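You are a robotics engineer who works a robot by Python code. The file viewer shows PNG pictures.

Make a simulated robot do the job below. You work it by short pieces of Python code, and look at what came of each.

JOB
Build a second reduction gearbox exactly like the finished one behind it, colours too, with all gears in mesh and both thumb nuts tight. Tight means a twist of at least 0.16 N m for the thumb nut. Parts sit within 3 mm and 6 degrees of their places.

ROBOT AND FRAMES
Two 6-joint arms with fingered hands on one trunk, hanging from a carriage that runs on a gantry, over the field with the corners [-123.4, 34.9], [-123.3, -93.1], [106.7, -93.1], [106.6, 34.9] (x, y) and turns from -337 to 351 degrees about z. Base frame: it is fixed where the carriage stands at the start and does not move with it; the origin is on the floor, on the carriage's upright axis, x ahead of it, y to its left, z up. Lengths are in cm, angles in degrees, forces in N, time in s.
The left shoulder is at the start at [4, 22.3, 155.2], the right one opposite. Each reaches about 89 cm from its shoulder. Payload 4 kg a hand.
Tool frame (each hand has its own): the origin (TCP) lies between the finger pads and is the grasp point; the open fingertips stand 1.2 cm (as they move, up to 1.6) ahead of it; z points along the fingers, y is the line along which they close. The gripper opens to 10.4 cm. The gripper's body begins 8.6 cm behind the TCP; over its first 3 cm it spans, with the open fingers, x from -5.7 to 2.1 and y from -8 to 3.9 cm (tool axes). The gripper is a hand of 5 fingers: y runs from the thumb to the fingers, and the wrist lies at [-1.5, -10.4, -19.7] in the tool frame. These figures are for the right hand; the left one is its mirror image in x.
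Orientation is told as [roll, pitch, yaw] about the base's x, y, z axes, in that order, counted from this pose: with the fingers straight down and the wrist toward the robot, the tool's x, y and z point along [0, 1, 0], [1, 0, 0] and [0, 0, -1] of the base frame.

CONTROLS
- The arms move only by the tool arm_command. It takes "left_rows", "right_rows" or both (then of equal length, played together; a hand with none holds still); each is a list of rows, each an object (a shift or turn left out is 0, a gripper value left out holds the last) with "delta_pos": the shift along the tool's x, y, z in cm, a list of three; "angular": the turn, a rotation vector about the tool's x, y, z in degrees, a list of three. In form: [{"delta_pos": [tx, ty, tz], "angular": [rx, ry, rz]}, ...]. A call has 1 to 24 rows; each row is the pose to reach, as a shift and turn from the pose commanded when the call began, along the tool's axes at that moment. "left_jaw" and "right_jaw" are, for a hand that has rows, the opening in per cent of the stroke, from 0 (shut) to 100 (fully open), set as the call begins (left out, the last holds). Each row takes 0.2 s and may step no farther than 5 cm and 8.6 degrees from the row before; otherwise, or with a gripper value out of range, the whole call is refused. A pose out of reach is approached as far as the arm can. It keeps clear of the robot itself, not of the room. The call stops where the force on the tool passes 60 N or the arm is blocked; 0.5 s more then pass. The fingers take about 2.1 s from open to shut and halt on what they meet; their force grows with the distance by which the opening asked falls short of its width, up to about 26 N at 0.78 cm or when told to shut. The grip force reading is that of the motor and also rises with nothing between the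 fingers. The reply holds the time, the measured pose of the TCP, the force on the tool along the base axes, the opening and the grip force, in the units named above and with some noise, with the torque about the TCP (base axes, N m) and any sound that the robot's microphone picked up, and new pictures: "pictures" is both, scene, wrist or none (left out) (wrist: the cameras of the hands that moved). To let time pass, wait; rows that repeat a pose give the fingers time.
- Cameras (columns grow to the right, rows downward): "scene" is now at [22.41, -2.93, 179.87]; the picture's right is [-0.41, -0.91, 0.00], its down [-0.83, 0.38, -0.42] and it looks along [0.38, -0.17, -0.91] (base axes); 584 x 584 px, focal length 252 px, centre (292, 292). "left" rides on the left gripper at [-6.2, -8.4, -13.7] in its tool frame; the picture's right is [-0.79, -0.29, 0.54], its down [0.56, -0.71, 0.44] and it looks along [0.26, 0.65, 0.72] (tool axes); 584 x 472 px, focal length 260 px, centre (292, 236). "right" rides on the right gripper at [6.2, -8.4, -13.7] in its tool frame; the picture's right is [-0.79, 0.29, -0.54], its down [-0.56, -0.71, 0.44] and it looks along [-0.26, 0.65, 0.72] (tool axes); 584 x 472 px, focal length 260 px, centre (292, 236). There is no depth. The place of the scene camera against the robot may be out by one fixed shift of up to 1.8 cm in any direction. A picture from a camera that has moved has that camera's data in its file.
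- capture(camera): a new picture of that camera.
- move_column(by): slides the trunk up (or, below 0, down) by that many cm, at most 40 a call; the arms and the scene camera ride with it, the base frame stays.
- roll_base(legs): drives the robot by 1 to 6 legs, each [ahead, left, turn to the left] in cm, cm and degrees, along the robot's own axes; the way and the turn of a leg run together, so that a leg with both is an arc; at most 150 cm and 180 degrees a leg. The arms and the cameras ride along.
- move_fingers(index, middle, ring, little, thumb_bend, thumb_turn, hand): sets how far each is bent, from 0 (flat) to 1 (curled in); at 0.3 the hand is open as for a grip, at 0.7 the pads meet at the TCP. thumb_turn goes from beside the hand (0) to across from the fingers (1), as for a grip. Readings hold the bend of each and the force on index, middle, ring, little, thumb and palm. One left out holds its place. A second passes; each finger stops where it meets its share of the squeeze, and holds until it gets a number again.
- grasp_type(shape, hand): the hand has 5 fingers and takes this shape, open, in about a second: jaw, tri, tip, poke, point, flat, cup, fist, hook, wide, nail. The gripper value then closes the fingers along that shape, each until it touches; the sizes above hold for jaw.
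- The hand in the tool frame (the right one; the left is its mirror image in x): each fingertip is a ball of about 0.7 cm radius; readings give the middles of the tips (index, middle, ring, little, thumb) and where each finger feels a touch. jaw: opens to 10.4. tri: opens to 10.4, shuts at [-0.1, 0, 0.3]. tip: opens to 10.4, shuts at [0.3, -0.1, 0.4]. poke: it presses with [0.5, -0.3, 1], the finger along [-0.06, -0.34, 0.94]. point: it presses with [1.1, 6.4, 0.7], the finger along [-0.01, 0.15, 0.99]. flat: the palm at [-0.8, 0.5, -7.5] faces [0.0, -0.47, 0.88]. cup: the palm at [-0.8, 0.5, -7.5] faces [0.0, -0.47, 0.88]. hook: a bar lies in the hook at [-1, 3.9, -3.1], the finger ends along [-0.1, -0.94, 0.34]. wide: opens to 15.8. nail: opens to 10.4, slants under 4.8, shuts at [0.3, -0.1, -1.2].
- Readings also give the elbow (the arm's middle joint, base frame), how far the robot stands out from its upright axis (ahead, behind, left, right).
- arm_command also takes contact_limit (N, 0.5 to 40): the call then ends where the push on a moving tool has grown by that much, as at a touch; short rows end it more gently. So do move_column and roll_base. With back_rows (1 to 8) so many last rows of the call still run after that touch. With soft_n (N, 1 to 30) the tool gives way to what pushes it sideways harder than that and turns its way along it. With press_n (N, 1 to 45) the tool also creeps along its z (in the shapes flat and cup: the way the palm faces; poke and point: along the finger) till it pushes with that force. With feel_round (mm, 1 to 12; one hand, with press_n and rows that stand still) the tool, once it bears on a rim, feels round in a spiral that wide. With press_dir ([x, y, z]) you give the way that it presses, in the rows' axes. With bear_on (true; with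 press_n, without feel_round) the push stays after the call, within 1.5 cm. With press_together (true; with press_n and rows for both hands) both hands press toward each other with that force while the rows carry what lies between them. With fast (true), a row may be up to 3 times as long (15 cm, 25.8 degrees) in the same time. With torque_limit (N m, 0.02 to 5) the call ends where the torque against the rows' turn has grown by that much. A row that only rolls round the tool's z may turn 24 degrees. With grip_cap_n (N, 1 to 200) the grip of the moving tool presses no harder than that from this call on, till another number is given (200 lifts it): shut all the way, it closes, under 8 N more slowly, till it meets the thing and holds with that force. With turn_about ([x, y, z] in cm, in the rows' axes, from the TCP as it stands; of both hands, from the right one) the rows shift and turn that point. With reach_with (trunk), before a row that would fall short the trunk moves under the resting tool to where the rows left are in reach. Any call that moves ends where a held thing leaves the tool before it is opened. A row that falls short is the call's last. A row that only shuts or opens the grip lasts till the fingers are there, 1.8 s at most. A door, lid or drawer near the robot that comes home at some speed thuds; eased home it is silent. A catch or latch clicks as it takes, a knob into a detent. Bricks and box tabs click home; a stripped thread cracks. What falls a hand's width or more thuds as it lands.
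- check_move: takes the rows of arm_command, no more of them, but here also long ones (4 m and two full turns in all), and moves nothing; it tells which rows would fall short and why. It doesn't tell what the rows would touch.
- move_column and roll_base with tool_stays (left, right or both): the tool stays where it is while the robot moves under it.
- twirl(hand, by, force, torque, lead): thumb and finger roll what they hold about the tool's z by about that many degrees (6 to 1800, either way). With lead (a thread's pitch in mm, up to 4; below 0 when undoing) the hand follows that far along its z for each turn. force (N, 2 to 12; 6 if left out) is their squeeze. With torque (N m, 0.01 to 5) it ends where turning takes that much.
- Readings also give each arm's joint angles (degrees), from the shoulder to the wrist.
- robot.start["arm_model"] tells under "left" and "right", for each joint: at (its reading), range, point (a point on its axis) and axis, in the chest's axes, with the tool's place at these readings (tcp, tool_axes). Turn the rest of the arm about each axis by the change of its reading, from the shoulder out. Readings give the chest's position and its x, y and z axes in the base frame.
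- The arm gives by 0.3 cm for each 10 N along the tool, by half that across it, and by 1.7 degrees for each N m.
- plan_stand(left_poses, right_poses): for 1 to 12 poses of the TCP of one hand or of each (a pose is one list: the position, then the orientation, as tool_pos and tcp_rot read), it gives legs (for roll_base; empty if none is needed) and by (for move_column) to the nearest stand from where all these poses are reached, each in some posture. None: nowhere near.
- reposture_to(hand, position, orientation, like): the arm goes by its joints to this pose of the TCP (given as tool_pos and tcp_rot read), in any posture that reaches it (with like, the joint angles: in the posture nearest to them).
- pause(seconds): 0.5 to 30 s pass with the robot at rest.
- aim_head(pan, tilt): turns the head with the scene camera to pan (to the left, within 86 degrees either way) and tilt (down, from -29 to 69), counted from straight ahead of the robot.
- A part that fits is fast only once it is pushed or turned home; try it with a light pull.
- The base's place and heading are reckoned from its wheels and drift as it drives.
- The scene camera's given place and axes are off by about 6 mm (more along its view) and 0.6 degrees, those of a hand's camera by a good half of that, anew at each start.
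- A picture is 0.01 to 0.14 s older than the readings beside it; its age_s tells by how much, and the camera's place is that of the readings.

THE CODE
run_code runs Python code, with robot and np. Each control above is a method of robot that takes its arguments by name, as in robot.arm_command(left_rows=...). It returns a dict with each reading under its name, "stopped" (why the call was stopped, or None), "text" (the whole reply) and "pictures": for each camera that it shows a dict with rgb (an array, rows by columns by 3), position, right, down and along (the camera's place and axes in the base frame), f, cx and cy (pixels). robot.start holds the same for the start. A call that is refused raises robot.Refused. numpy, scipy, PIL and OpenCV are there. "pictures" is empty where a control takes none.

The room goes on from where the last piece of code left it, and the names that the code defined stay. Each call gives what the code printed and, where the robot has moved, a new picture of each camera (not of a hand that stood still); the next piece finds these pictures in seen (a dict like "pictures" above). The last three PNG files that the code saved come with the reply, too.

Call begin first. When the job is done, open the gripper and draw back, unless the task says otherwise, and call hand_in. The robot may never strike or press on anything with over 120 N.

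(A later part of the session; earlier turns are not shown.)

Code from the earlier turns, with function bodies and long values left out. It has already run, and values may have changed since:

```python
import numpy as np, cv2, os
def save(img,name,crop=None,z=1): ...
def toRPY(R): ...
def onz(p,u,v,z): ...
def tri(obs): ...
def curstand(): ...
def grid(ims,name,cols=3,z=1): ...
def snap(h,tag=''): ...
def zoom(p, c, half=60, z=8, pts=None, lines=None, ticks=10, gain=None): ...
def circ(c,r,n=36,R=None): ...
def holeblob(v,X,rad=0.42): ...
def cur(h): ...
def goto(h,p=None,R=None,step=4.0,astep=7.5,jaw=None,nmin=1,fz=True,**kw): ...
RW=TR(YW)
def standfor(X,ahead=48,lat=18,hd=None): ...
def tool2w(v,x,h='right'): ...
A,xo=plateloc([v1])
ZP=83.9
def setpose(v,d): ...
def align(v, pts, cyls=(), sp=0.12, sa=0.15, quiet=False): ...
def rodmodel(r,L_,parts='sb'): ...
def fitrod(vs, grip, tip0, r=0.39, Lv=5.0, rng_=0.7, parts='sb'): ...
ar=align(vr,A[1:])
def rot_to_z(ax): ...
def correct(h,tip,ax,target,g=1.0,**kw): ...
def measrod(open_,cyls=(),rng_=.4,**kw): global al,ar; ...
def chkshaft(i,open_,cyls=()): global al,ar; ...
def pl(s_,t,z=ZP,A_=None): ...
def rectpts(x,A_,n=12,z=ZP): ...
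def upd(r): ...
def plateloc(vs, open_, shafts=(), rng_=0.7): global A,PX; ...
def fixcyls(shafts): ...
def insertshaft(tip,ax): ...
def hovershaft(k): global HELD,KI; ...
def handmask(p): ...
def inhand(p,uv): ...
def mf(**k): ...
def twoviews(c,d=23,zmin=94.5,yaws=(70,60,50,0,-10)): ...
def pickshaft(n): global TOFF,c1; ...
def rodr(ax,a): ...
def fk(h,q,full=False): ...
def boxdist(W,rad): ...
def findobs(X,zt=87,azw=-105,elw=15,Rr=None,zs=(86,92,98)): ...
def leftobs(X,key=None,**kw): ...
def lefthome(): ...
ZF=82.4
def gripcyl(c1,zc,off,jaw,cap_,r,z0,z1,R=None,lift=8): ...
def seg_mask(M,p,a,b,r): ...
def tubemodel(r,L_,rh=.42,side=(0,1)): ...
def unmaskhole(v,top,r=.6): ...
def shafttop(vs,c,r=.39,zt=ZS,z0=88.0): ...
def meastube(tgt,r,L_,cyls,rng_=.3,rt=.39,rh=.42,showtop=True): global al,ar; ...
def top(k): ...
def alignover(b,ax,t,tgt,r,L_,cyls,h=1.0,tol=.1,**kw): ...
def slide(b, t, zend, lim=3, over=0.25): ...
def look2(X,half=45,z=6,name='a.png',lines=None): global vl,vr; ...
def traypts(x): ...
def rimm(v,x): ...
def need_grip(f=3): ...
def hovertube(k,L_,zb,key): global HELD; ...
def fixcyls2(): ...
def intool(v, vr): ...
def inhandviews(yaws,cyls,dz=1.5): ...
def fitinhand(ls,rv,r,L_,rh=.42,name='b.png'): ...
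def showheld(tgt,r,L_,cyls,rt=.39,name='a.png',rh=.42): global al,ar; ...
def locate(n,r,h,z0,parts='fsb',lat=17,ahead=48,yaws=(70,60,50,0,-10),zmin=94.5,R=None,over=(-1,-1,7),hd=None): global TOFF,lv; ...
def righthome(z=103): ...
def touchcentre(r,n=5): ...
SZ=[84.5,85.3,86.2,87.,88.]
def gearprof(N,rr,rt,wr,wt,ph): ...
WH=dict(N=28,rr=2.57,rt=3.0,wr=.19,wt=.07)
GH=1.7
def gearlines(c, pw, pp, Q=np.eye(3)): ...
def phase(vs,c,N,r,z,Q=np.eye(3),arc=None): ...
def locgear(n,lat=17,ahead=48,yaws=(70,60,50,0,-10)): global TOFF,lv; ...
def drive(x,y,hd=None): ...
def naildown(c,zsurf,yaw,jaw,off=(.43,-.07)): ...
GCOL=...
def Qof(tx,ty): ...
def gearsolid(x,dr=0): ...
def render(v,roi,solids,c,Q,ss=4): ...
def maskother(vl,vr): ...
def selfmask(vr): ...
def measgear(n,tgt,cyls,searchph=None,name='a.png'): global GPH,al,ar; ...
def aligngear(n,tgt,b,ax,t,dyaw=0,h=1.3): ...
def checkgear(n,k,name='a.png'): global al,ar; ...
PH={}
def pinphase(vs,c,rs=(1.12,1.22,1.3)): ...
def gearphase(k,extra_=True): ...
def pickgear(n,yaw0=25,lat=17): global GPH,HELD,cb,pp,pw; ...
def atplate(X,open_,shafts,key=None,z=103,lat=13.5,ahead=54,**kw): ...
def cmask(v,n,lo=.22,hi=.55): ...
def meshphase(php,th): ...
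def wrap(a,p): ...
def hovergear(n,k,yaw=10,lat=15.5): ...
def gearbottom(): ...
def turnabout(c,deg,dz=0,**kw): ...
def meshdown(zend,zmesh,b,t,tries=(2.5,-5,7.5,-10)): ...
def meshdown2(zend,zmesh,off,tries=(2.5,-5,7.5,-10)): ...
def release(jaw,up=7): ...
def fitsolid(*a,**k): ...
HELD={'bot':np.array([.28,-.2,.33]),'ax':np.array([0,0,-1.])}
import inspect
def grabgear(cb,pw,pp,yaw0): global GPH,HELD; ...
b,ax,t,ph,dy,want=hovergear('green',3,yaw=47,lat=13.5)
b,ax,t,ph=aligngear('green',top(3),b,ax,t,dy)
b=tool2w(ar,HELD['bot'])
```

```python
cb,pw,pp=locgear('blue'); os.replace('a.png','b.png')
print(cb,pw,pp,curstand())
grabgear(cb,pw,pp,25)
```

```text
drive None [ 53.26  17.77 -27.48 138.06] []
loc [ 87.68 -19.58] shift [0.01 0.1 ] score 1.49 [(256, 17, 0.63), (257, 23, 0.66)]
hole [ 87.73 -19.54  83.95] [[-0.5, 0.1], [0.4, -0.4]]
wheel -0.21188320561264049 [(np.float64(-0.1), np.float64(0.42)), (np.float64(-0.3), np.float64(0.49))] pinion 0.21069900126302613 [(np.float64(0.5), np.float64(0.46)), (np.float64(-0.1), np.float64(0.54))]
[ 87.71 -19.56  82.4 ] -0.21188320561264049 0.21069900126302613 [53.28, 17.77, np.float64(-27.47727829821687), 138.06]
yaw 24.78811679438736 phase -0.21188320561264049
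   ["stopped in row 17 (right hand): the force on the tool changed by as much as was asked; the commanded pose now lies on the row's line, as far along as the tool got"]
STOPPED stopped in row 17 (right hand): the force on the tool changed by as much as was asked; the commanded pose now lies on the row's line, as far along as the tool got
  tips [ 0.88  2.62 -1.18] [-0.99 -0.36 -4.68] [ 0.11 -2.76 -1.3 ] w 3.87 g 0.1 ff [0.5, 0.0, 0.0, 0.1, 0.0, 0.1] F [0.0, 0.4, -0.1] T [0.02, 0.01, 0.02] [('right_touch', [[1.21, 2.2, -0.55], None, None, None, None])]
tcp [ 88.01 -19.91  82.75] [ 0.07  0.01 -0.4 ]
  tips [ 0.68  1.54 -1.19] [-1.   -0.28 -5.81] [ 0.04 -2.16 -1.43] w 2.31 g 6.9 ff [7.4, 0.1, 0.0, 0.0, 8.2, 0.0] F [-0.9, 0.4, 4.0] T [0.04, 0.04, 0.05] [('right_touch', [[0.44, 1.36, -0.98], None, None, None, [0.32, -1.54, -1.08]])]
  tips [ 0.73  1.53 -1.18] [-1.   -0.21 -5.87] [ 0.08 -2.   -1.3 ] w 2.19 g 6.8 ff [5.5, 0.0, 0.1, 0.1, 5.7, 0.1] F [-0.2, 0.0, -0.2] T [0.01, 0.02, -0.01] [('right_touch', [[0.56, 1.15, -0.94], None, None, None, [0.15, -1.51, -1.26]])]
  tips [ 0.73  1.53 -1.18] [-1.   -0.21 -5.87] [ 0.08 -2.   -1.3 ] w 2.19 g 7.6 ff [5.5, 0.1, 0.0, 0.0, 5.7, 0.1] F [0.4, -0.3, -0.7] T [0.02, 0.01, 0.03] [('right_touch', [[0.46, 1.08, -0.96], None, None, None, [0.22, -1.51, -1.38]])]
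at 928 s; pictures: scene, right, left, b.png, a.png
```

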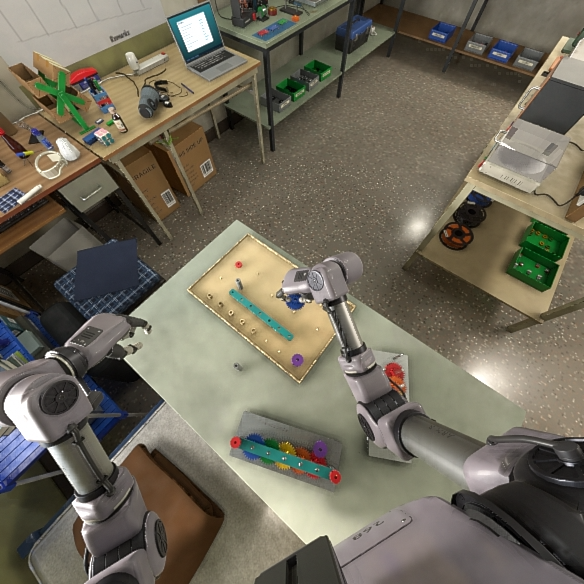

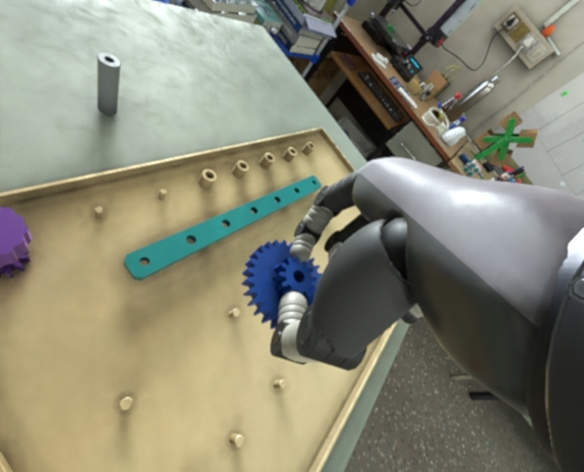

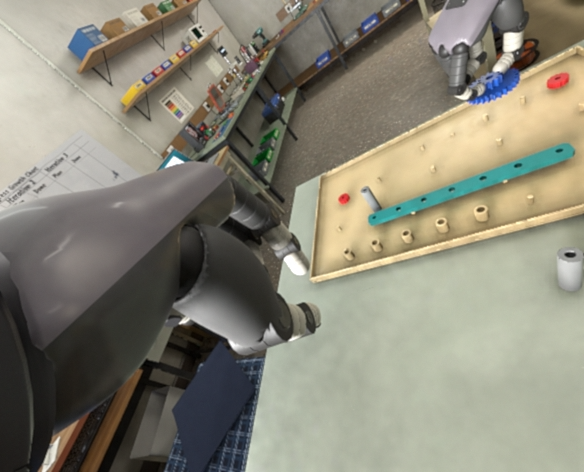

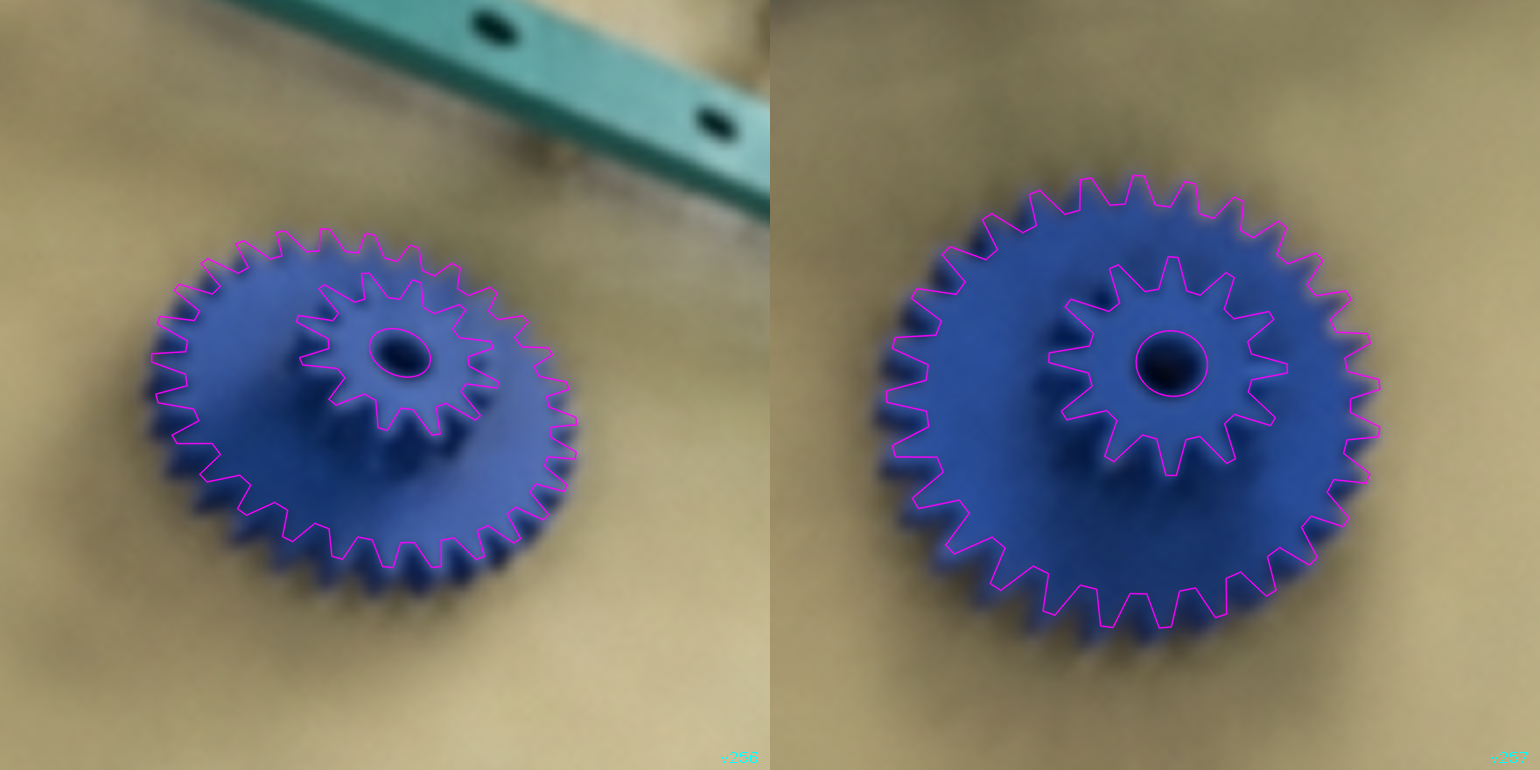

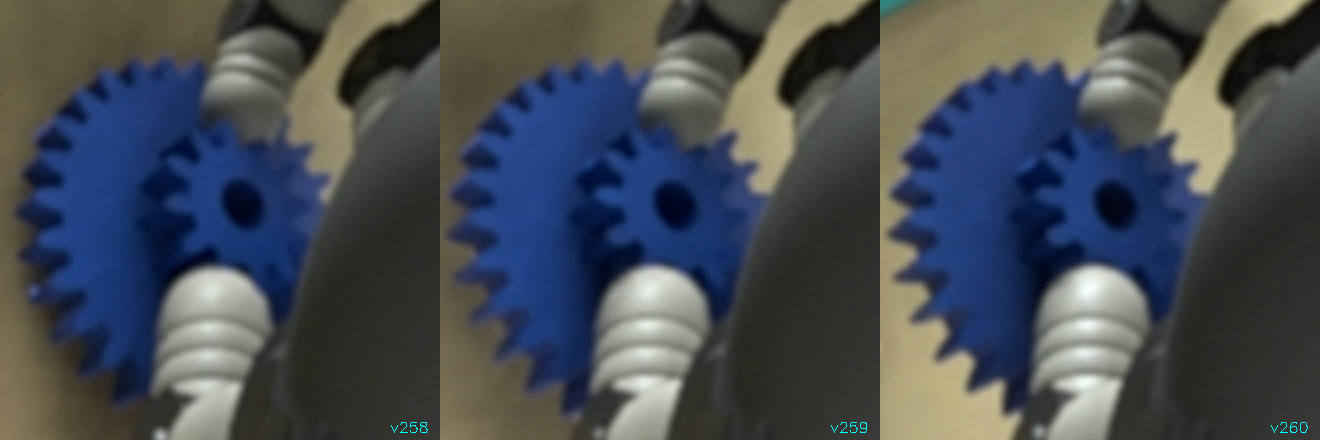

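```python
b,ax,t,ph,dy,want=hovergear('blue',4,yaw=45,lat=13.5); os.replace('a.png','b.png')
b,ax,t,ph=aligngear('blue',top(4),b,ax,t,dy); print(wrap(want-ph,360/28), toRPY(cur('right')[1]))
```

```text
drive None [  2.95  29.44 -27.96 137.94] []
  plate [-0.01 -0.06 -0.1 ] 0.48 [(261, 52, 0.35)]
  obs az -104 el 18 d 23 [55.98 -3.16 94.68]
  tips [ 0.73  1.53 -1.18] [-1.   -0.21 -5.87] [ 0.04 -1.98 -1.28] w 1.95 g 6.5 ff [7.0, 0.1, 0.0, 0.1, 6.4, 0.0] F [-0.2, 0.0, -0.8] T [-0.05, -0.03, -0.01] [('right_touch', [[0.54, 1.09, -1.14], None, None, None, [0.19, -1.48, -1.34]])]
  align right [ 0.   -0.06  0.   -0.02  0.01 -0.01] holes [] edges [19, 19, 5, 0, 0, 9, 1]
  align left [-0.03  0.05  0.   -0.03 -0.02  0.01] holes [] edges [12, 19, 13, 18, 20, 18, 19]
  target [-0.01 -0.01] [(262, 0, None), (263, 24, 0.2)]
  gear in tool [ 0.28 -0.12  0.39] tilt [ 0.1  -0.08] phase 23.4 vs target [ 0.05 -0.05  1.84] hole res [0.3 0.6]
  turn needed -5.552371131885776
  align right [-0.01 -0.01  0.   -0.03  0.02  0.07] holes [] edges [19, 19, 2, 0, 0, 17, 20]
  align left [-0.03  0.05 -0.   -0.02 -0.04  0.03] holes [] edges [12, 20, 10, 18, 20, 18, 17]
  target [-0.01 -0.02] [(264, 0, None), (265, 24, 0.19)]
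  gear in tool [ 0.28 -0.11  0.44] tilt [-0.09  0.31] phase 17.9 vs target [0.04 0.05 1.38] hole res [0.02 0.52]
-0.11351171293411078 [-0.05 -0.02 39.41]
at 942 s; pictures: scene, right, left, b.png, a.png
```

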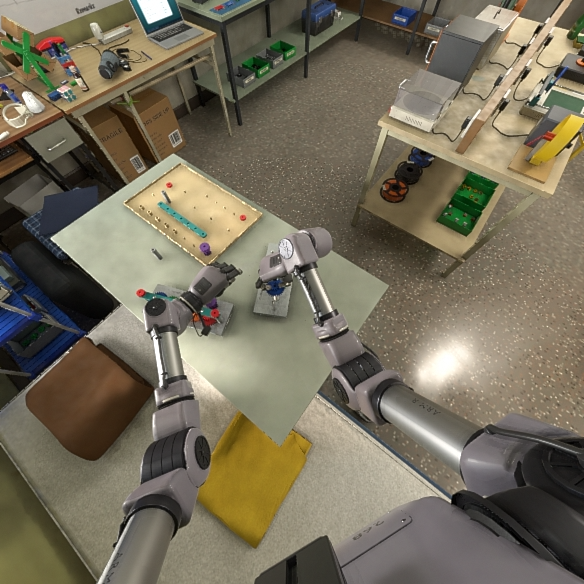

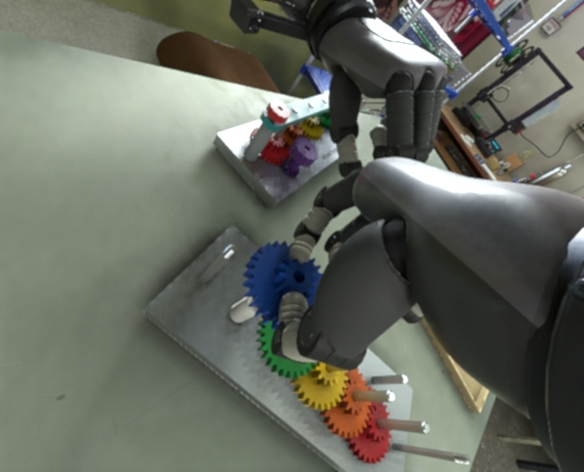

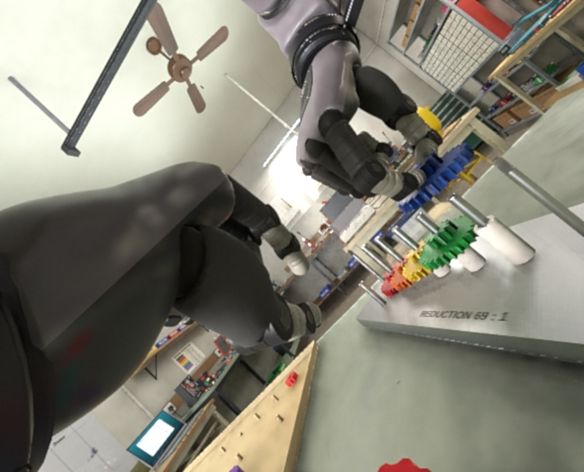

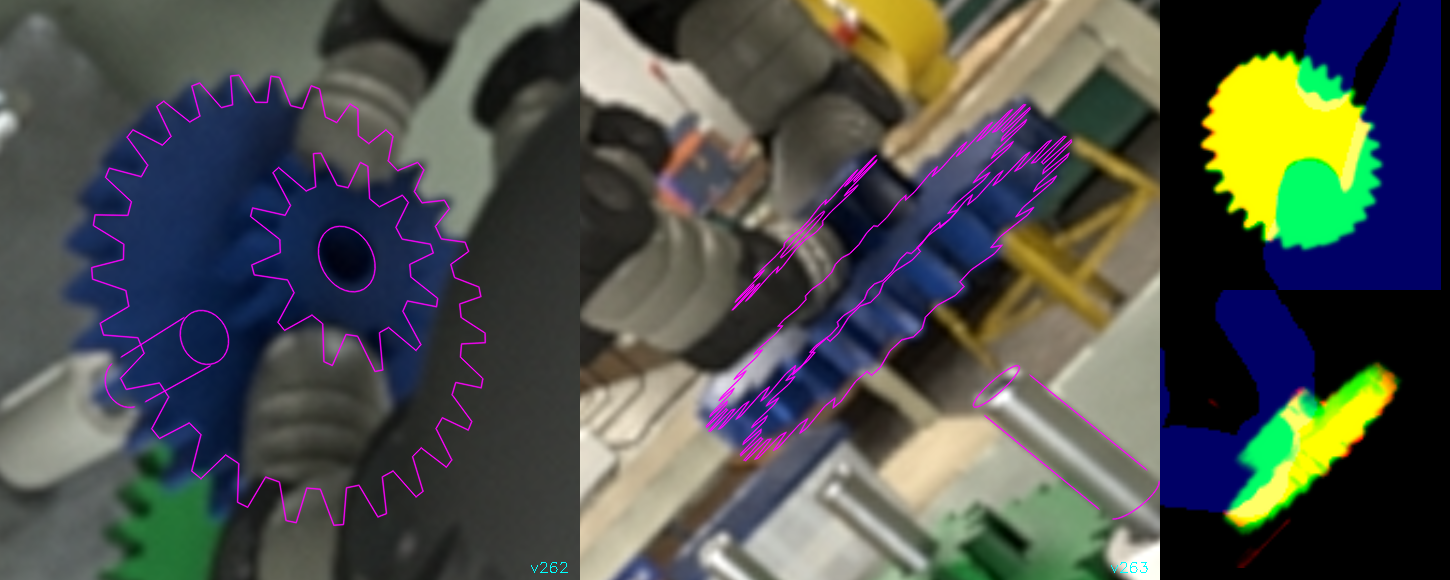

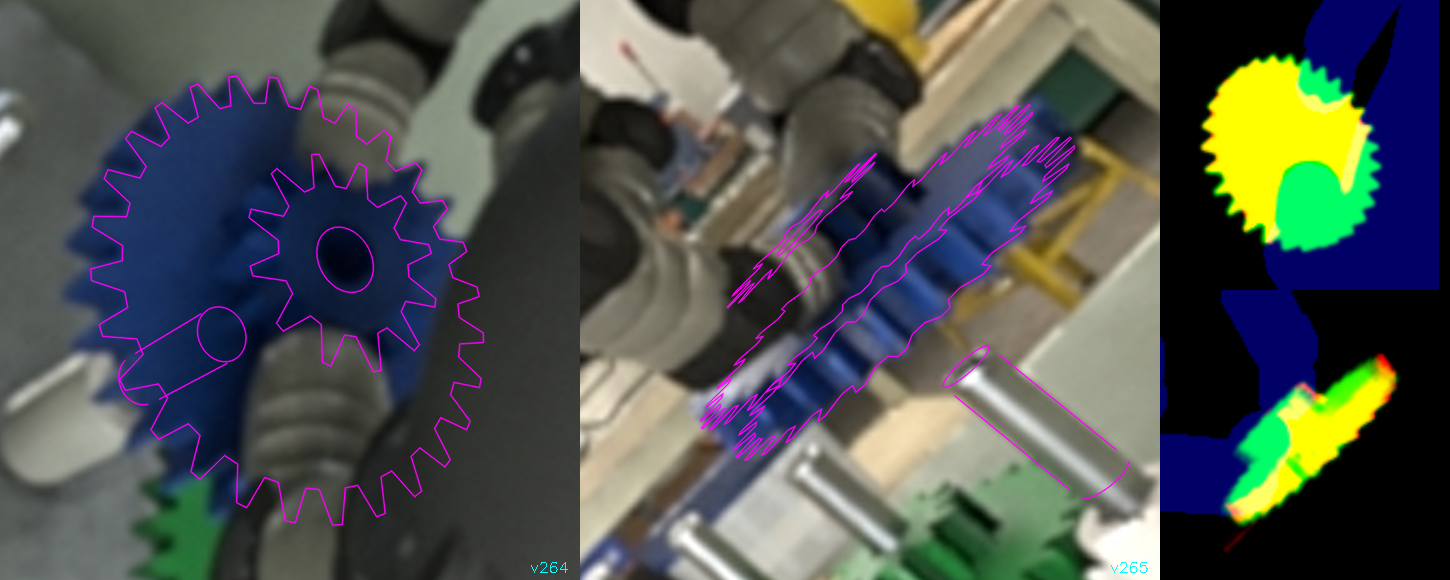

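```python
HELD['bot']=np.array([.28,-.15,.36]); b=tool2w(ar,HELD['bot']); print(b-t)
zb=meshdown(ZP+3.6, ZP+2.7+GH, b, t)
look2([A[4][0],A[4][1],ZP+4.1],60,5)
```

```text
[0.01 0.02 1.46]
  tips [ 0.73  1.53 -1.18] [-1.   -0.21 -5.87] [ 0.04 -1.98 -1.28] w 1.97 g 7.1 ff [7.3, 0.1, 0.0, 0.0, 6.8, 0.0] F [0.3, 0.0, 0.8] T [-0.03, -0.01, 0.0] [('right_touch', [[0.52, 1.12, -1.08], None, None, None, [0.1, -1.47, -1.22]])]
bottom at 88.65 wanted 88.65
   ["stopped in row 14 (right hand): the force on the tool changed by as much as was asked; the commanded pose now lies on the row's line, as far along as the tool got"]
STOPPED stopped in row 14 (right hand): the force on the tool changed by as much as was asked; the commanded pose now lies on the row's line, as far along as the tool got
  tips [ 0.73  1.53 -1.18] [-1.   -0.21 -5.87] [ 0.04 -1.98 -1.28] w 2.0 g 7.1 ff [8.6, 0.0, 0.1, 0.1, 8.3, 0.0] F [0.0, 0.3, 1.1] T [0.0, 0.01, 0.01] [('right_touch', [[0.62, 1.05, -1.12], None, None, None, [0.19, -1.5, -1.14]])]
try 0 bottom 87.64 end 87.5
at 950 s; pictures: scene, right, a.png
```

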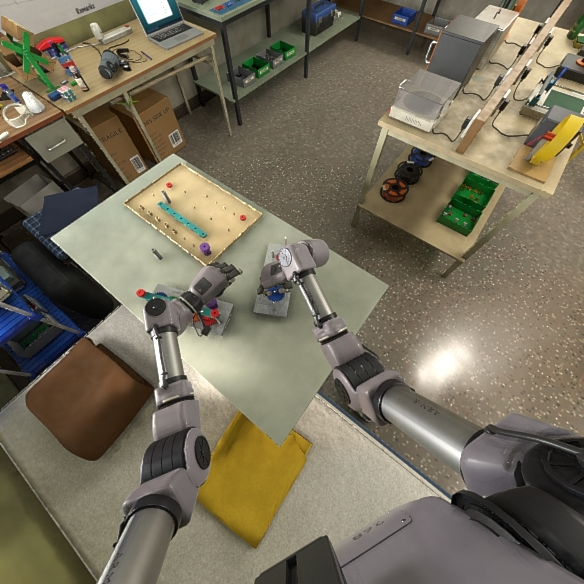

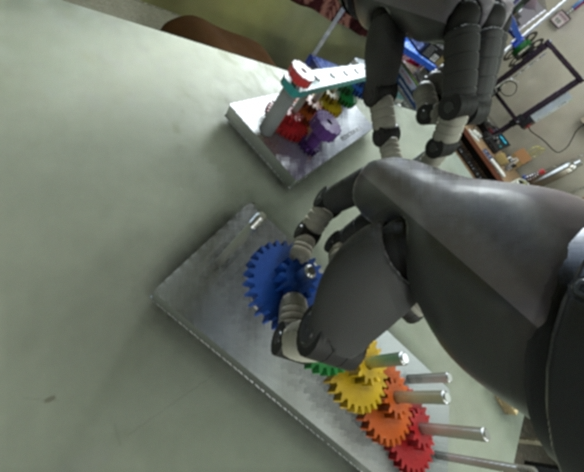

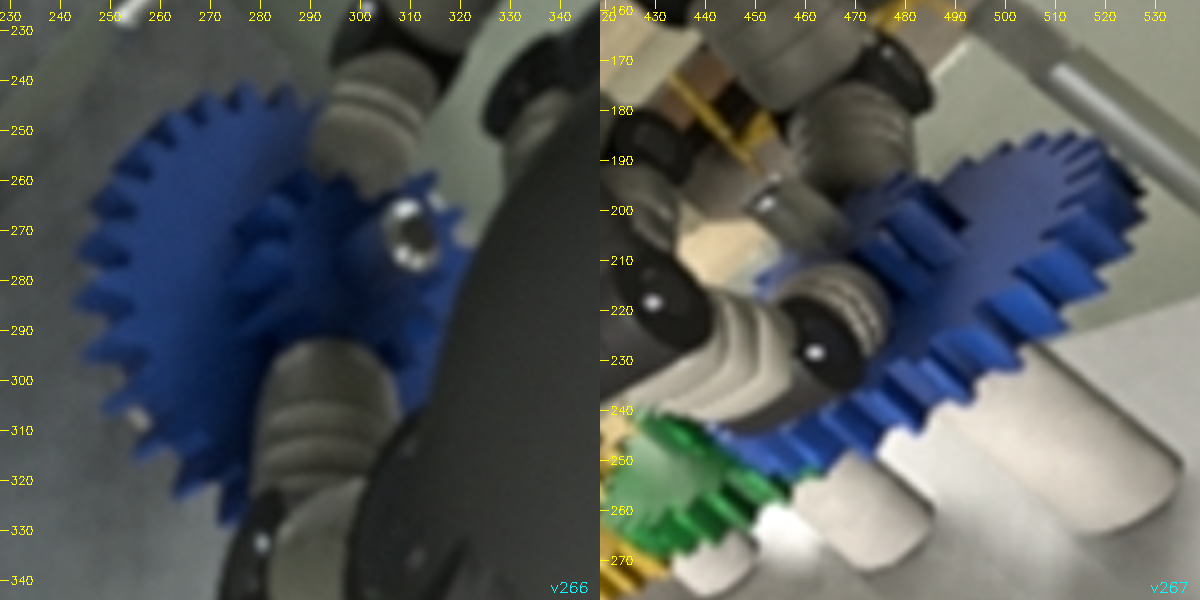

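```python
release(36,8); SZ[4]=89.3
print(checkgear('blue',4,'b.png'))
vl=snap('left'); save(zoom(vl,[A[2][0],A[2][1],87],90,6,ticks=0),'a.png')
```

```text
tips [ 0.8   2.71 -1.13] [-1.01 -0.4  -4.76] [-0.01 -2.69 -1.33] w 4.16 g 8.0 ff [0.3, 0.0, 0.1, 0.1, 0.1, 0.1] F [-0.4, 0.6, -0.2] T [0.03, -0.02, 0.01] [('right_touch', [[1.1, 2.35, -0.48], None, None, None, None])]
   ['stopped in row 1 (right hand): the held thing left the tool; the commanded pose is now the measured one']
STOPPED stopped in row 1 (right hand): the held thing left the tool; the commanded pose is now the measured one
blue height above its place 0.13 wheel 3.9 [(np.float64(3.9), np.float64(0.38))] pinion 4.5 [(np.float64(4.5), np.float64(0.17))] -> 3.9 diff -0.6
(np.float64(3.8893450703425576), np.float64(0.125344707030294))
at 957 s; pictures: scene, right, b.png, a.png
```

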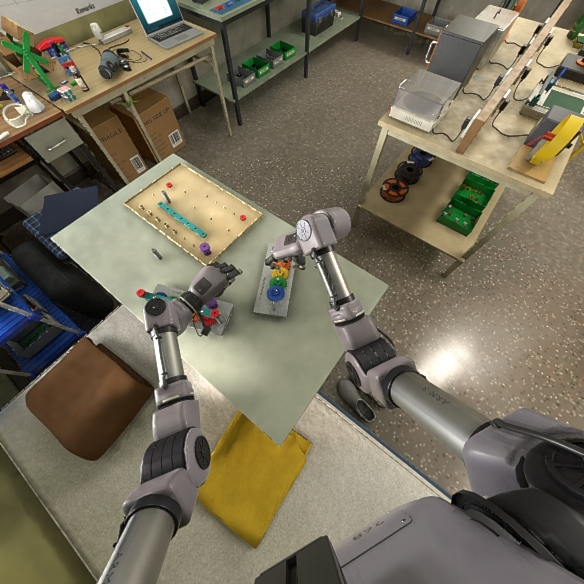

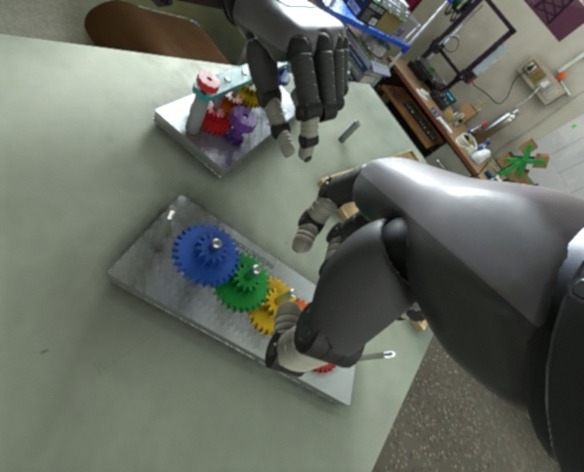

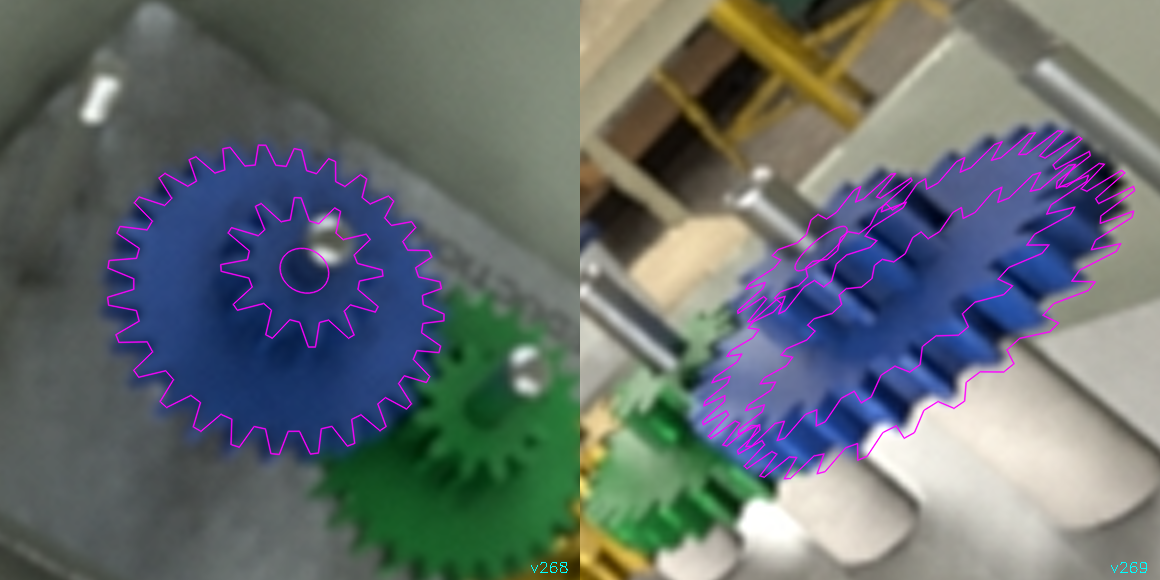

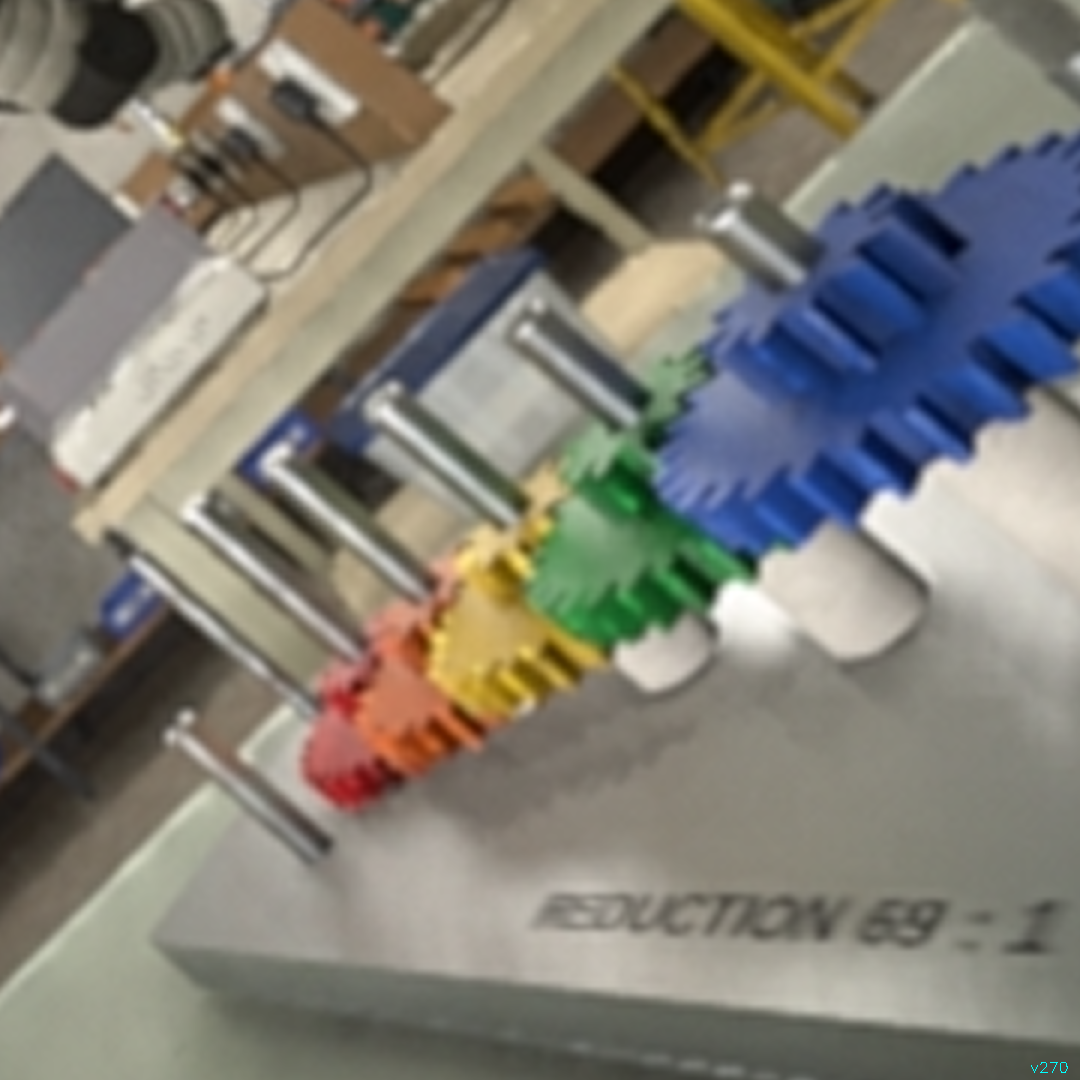

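```python
PH[4]=3.9
lefthome(); righthome(); upd(robot.grasp_type(shape='tri',hand='right'))
c=np.array([78,-7,85.5]); x,y=standfor(c,48,17); print(x,y); drive(x,min(y,34))
v1=twoviews(c,d=21,zmin=93.5)
goto('right',[c[0]+2,c[1]-5,94],RW); upd(robot.pause(seconds=.5)); v2=snap('right')
grid([zoom(v,c,50,7) for v in(v1,v2)],'a.png',2)
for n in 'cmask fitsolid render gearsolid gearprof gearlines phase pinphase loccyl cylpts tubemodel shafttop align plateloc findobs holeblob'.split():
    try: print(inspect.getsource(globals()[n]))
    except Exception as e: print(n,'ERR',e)
print(WH,GCOL)
```

```text
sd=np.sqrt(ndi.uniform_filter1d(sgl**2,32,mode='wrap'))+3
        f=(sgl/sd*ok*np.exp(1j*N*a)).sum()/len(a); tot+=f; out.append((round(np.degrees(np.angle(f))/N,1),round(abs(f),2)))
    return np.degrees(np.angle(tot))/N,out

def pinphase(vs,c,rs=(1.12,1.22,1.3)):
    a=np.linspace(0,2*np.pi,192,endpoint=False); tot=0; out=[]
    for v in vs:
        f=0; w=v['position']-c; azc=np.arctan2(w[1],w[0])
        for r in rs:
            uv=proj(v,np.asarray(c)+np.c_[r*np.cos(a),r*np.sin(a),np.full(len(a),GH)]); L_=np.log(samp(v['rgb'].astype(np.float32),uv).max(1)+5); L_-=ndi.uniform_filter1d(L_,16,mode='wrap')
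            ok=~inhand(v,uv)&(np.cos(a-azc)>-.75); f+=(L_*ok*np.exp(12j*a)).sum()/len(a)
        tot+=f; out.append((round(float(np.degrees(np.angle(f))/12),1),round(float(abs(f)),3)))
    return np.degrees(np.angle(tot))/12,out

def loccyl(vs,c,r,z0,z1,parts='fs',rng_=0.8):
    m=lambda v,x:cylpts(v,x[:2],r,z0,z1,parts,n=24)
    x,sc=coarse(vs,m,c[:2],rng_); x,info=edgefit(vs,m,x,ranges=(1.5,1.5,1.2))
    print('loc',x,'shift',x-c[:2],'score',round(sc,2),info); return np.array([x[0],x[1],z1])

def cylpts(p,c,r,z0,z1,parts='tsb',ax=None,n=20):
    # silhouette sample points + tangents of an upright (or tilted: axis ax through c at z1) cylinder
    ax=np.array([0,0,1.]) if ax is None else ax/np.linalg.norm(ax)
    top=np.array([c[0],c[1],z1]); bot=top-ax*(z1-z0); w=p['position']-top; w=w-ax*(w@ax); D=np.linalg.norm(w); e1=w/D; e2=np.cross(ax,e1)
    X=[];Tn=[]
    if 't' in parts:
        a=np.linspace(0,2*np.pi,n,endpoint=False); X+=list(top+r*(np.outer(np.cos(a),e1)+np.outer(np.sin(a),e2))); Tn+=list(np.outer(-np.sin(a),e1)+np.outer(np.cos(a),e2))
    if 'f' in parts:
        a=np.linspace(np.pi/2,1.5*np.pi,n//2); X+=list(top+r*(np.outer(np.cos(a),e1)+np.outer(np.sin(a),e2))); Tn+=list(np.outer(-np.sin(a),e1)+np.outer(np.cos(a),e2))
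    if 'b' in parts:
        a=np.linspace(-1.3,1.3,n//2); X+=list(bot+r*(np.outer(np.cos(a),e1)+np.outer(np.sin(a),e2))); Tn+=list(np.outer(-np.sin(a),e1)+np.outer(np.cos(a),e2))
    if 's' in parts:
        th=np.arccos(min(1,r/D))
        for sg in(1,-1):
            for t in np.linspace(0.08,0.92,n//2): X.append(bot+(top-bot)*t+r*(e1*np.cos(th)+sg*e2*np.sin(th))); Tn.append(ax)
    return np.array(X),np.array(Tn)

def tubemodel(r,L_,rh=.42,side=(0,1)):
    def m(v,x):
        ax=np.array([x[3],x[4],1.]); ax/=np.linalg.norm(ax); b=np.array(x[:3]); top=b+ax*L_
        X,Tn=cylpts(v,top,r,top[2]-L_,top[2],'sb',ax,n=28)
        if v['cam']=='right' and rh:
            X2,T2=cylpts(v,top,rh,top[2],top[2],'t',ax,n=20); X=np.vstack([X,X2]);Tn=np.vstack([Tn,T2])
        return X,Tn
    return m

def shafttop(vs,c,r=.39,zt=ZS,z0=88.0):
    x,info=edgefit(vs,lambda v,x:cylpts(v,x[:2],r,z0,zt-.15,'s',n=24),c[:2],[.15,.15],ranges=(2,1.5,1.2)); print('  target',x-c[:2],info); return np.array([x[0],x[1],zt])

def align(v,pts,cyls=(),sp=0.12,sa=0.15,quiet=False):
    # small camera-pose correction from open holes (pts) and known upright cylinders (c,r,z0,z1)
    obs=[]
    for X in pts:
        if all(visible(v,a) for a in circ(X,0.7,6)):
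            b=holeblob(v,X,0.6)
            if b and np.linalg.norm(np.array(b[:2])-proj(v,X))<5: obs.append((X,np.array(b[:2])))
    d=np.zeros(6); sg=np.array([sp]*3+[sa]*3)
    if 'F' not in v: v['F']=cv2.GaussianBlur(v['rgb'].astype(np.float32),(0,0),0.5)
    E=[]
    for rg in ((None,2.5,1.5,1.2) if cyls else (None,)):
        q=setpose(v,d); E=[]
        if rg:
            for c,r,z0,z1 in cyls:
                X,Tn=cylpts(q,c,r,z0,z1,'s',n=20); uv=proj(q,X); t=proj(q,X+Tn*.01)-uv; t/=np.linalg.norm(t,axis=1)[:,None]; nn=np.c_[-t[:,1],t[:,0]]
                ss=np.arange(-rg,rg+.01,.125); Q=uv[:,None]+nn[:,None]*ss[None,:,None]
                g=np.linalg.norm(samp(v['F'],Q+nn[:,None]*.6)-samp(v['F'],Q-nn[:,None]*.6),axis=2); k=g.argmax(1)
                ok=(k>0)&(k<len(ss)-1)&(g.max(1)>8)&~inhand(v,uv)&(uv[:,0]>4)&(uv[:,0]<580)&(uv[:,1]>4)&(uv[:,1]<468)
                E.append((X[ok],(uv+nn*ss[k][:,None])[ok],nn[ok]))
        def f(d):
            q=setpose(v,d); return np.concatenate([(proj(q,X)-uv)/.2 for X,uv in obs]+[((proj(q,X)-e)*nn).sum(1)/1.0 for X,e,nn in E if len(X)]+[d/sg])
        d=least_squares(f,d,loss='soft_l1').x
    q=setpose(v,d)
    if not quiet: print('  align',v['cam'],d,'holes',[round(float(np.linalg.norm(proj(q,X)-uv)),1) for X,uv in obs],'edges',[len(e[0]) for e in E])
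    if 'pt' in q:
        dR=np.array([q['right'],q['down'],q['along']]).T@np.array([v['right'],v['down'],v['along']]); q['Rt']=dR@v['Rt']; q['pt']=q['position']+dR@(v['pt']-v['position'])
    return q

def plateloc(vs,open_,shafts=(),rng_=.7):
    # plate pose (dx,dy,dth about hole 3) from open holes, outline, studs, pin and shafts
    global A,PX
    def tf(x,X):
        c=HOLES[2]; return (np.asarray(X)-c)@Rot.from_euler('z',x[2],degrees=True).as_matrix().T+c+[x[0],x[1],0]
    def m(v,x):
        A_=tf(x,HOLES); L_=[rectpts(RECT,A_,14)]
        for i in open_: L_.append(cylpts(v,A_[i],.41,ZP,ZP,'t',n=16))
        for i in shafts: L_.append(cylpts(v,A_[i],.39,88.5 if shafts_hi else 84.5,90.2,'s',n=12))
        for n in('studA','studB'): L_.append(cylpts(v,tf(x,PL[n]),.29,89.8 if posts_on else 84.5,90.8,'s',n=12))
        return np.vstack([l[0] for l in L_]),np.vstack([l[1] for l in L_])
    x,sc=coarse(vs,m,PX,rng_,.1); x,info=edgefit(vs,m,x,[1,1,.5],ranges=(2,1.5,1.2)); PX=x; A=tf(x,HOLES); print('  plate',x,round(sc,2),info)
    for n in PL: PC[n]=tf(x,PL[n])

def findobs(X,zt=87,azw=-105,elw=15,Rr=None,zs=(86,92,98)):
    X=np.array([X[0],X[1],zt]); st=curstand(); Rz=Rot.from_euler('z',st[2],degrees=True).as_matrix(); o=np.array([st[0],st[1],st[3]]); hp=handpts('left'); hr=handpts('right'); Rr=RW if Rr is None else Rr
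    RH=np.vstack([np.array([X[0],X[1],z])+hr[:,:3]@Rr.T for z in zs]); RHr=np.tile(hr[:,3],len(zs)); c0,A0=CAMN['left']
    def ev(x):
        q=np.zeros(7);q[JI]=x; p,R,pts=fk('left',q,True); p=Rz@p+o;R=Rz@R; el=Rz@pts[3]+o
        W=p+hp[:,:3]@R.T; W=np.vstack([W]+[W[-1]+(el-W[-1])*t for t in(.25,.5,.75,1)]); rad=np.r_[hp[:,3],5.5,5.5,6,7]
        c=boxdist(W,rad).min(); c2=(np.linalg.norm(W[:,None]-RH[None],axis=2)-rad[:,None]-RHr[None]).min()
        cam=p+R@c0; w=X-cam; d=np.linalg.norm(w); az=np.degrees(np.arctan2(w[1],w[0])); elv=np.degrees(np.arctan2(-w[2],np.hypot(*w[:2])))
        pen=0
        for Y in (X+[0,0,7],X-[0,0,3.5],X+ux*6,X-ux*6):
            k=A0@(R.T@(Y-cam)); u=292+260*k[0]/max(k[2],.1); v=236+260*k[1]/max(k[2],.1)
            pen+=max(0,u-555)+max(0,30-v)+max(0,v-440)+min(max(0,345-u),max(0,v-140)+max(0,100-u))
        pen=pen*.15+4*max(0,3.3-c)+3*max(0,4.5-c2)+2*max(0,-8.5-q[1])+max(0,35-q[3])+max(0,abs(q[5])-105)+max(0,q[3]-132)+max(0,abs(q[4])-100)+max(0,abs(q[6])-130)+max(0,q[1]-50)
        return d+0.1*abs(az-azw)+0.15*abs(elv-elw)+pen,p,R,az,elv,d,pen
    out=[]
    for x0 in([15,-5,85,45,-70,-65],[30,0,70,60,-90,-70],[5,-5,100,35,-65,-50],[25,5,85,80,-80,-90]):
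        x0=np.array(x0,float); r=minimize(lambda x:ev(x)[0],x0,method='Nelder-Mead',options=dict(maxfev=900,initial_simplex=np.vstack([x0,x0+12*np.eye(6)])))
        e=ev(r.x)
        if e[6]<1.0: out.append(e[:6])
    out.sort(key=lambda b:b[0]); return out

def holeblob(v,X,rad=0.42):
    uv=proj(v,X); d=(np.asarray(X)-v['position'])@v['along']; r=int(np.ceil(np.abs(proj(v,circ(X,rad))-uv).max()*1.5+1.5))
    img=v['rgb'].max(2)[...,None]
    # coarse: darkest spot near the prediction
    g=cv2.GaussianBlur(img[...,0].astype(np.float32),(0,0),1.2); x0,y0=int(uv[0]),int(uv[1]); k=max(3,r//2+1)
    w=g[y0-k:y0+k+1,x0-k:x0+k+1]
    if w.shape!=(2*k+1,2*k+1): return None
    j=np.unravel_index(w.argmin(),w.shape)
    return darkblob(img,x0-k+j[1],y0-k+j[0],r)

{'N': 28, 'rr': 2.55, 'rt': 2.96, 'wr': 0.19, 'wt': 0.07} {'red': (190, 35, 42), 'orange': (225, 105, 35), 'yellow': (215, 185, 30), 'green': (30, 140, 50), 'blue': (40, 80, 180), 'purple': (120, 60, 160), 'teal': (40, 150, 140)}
at 971 s; pictures: scene, right, left, a.png
```

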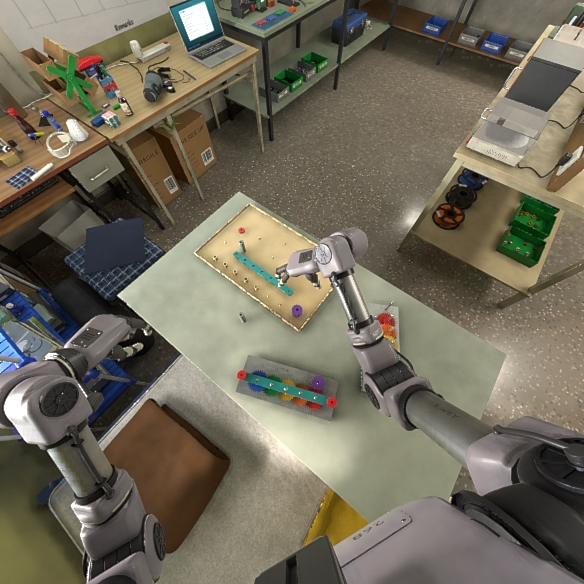

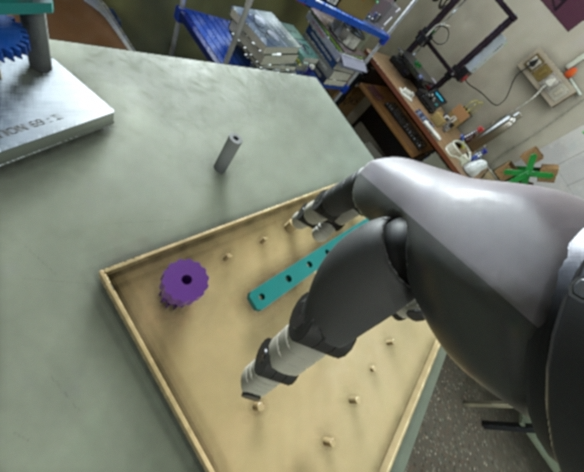

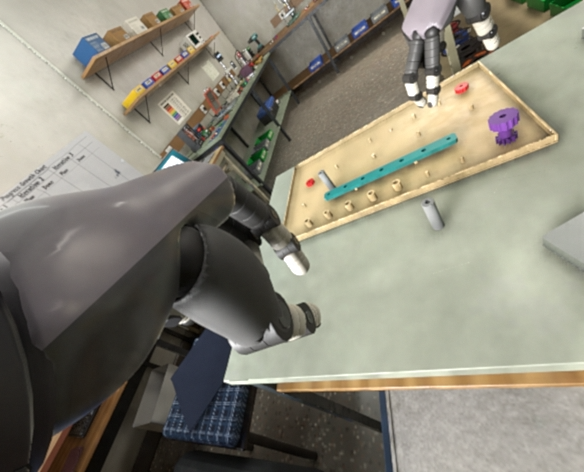

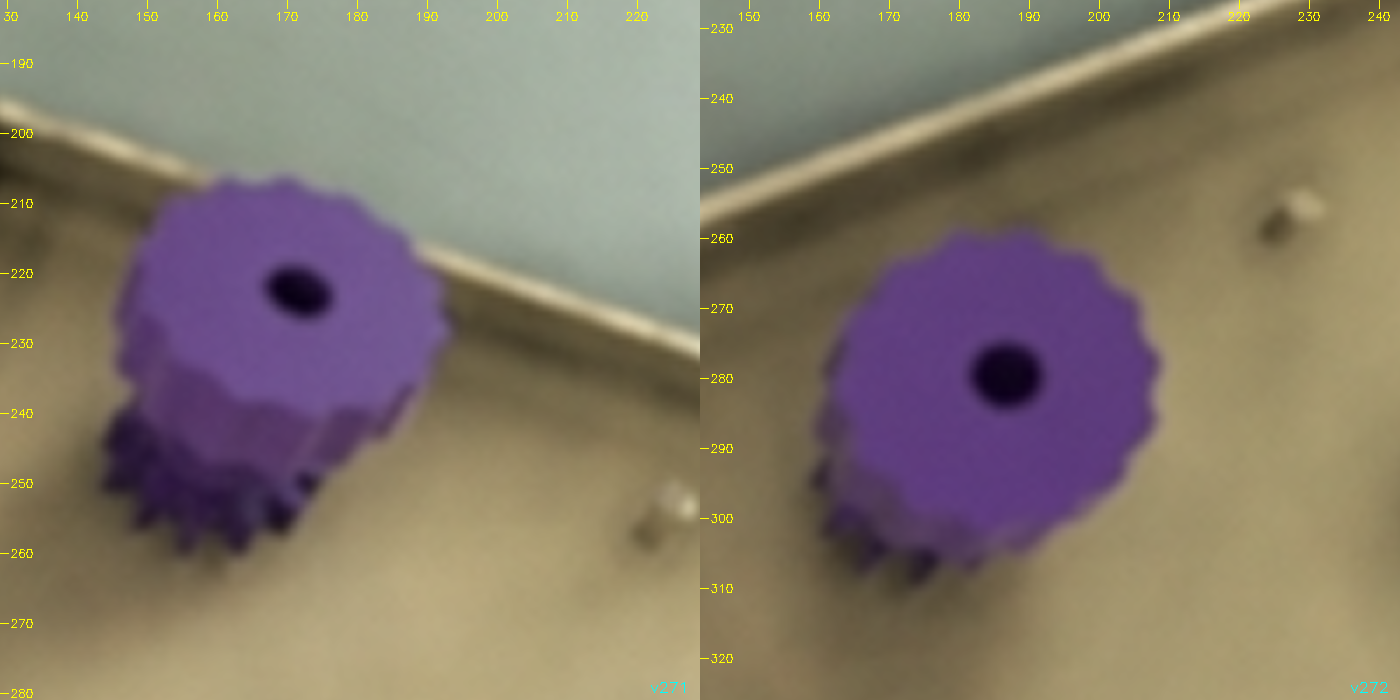

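```python
g1=onz(v1,171.6,222.7,86.6); g2=onz(v2,186.8,279.6,86.6); print(g1,g2)
K,e=tri([(v1,*holeblob(v1,g1)[:2]),(v2,*holeblob(v2,g2)[:2])]); print(K,e)
vl=snap('left')
grid([zoom(v,K-[0,0,2],40,6,lines=[circ(K,1.8),circ(K-[0,0,1.4],1.8),circ([K[0],K[1],ZF],1.38),circ([K[0],K[1],ZF+.75],1.38)]) for v in(v1,v2,vl)],'a.png',3)
```

```text
[77.1  -7.22 86.6 ] [77.01 -7.25 86.6 ]
[77.07 -7.24 86.57] [[-0.6, 0.1], [0.4, -0.5]]
at 971 s; pictures: a.png
```

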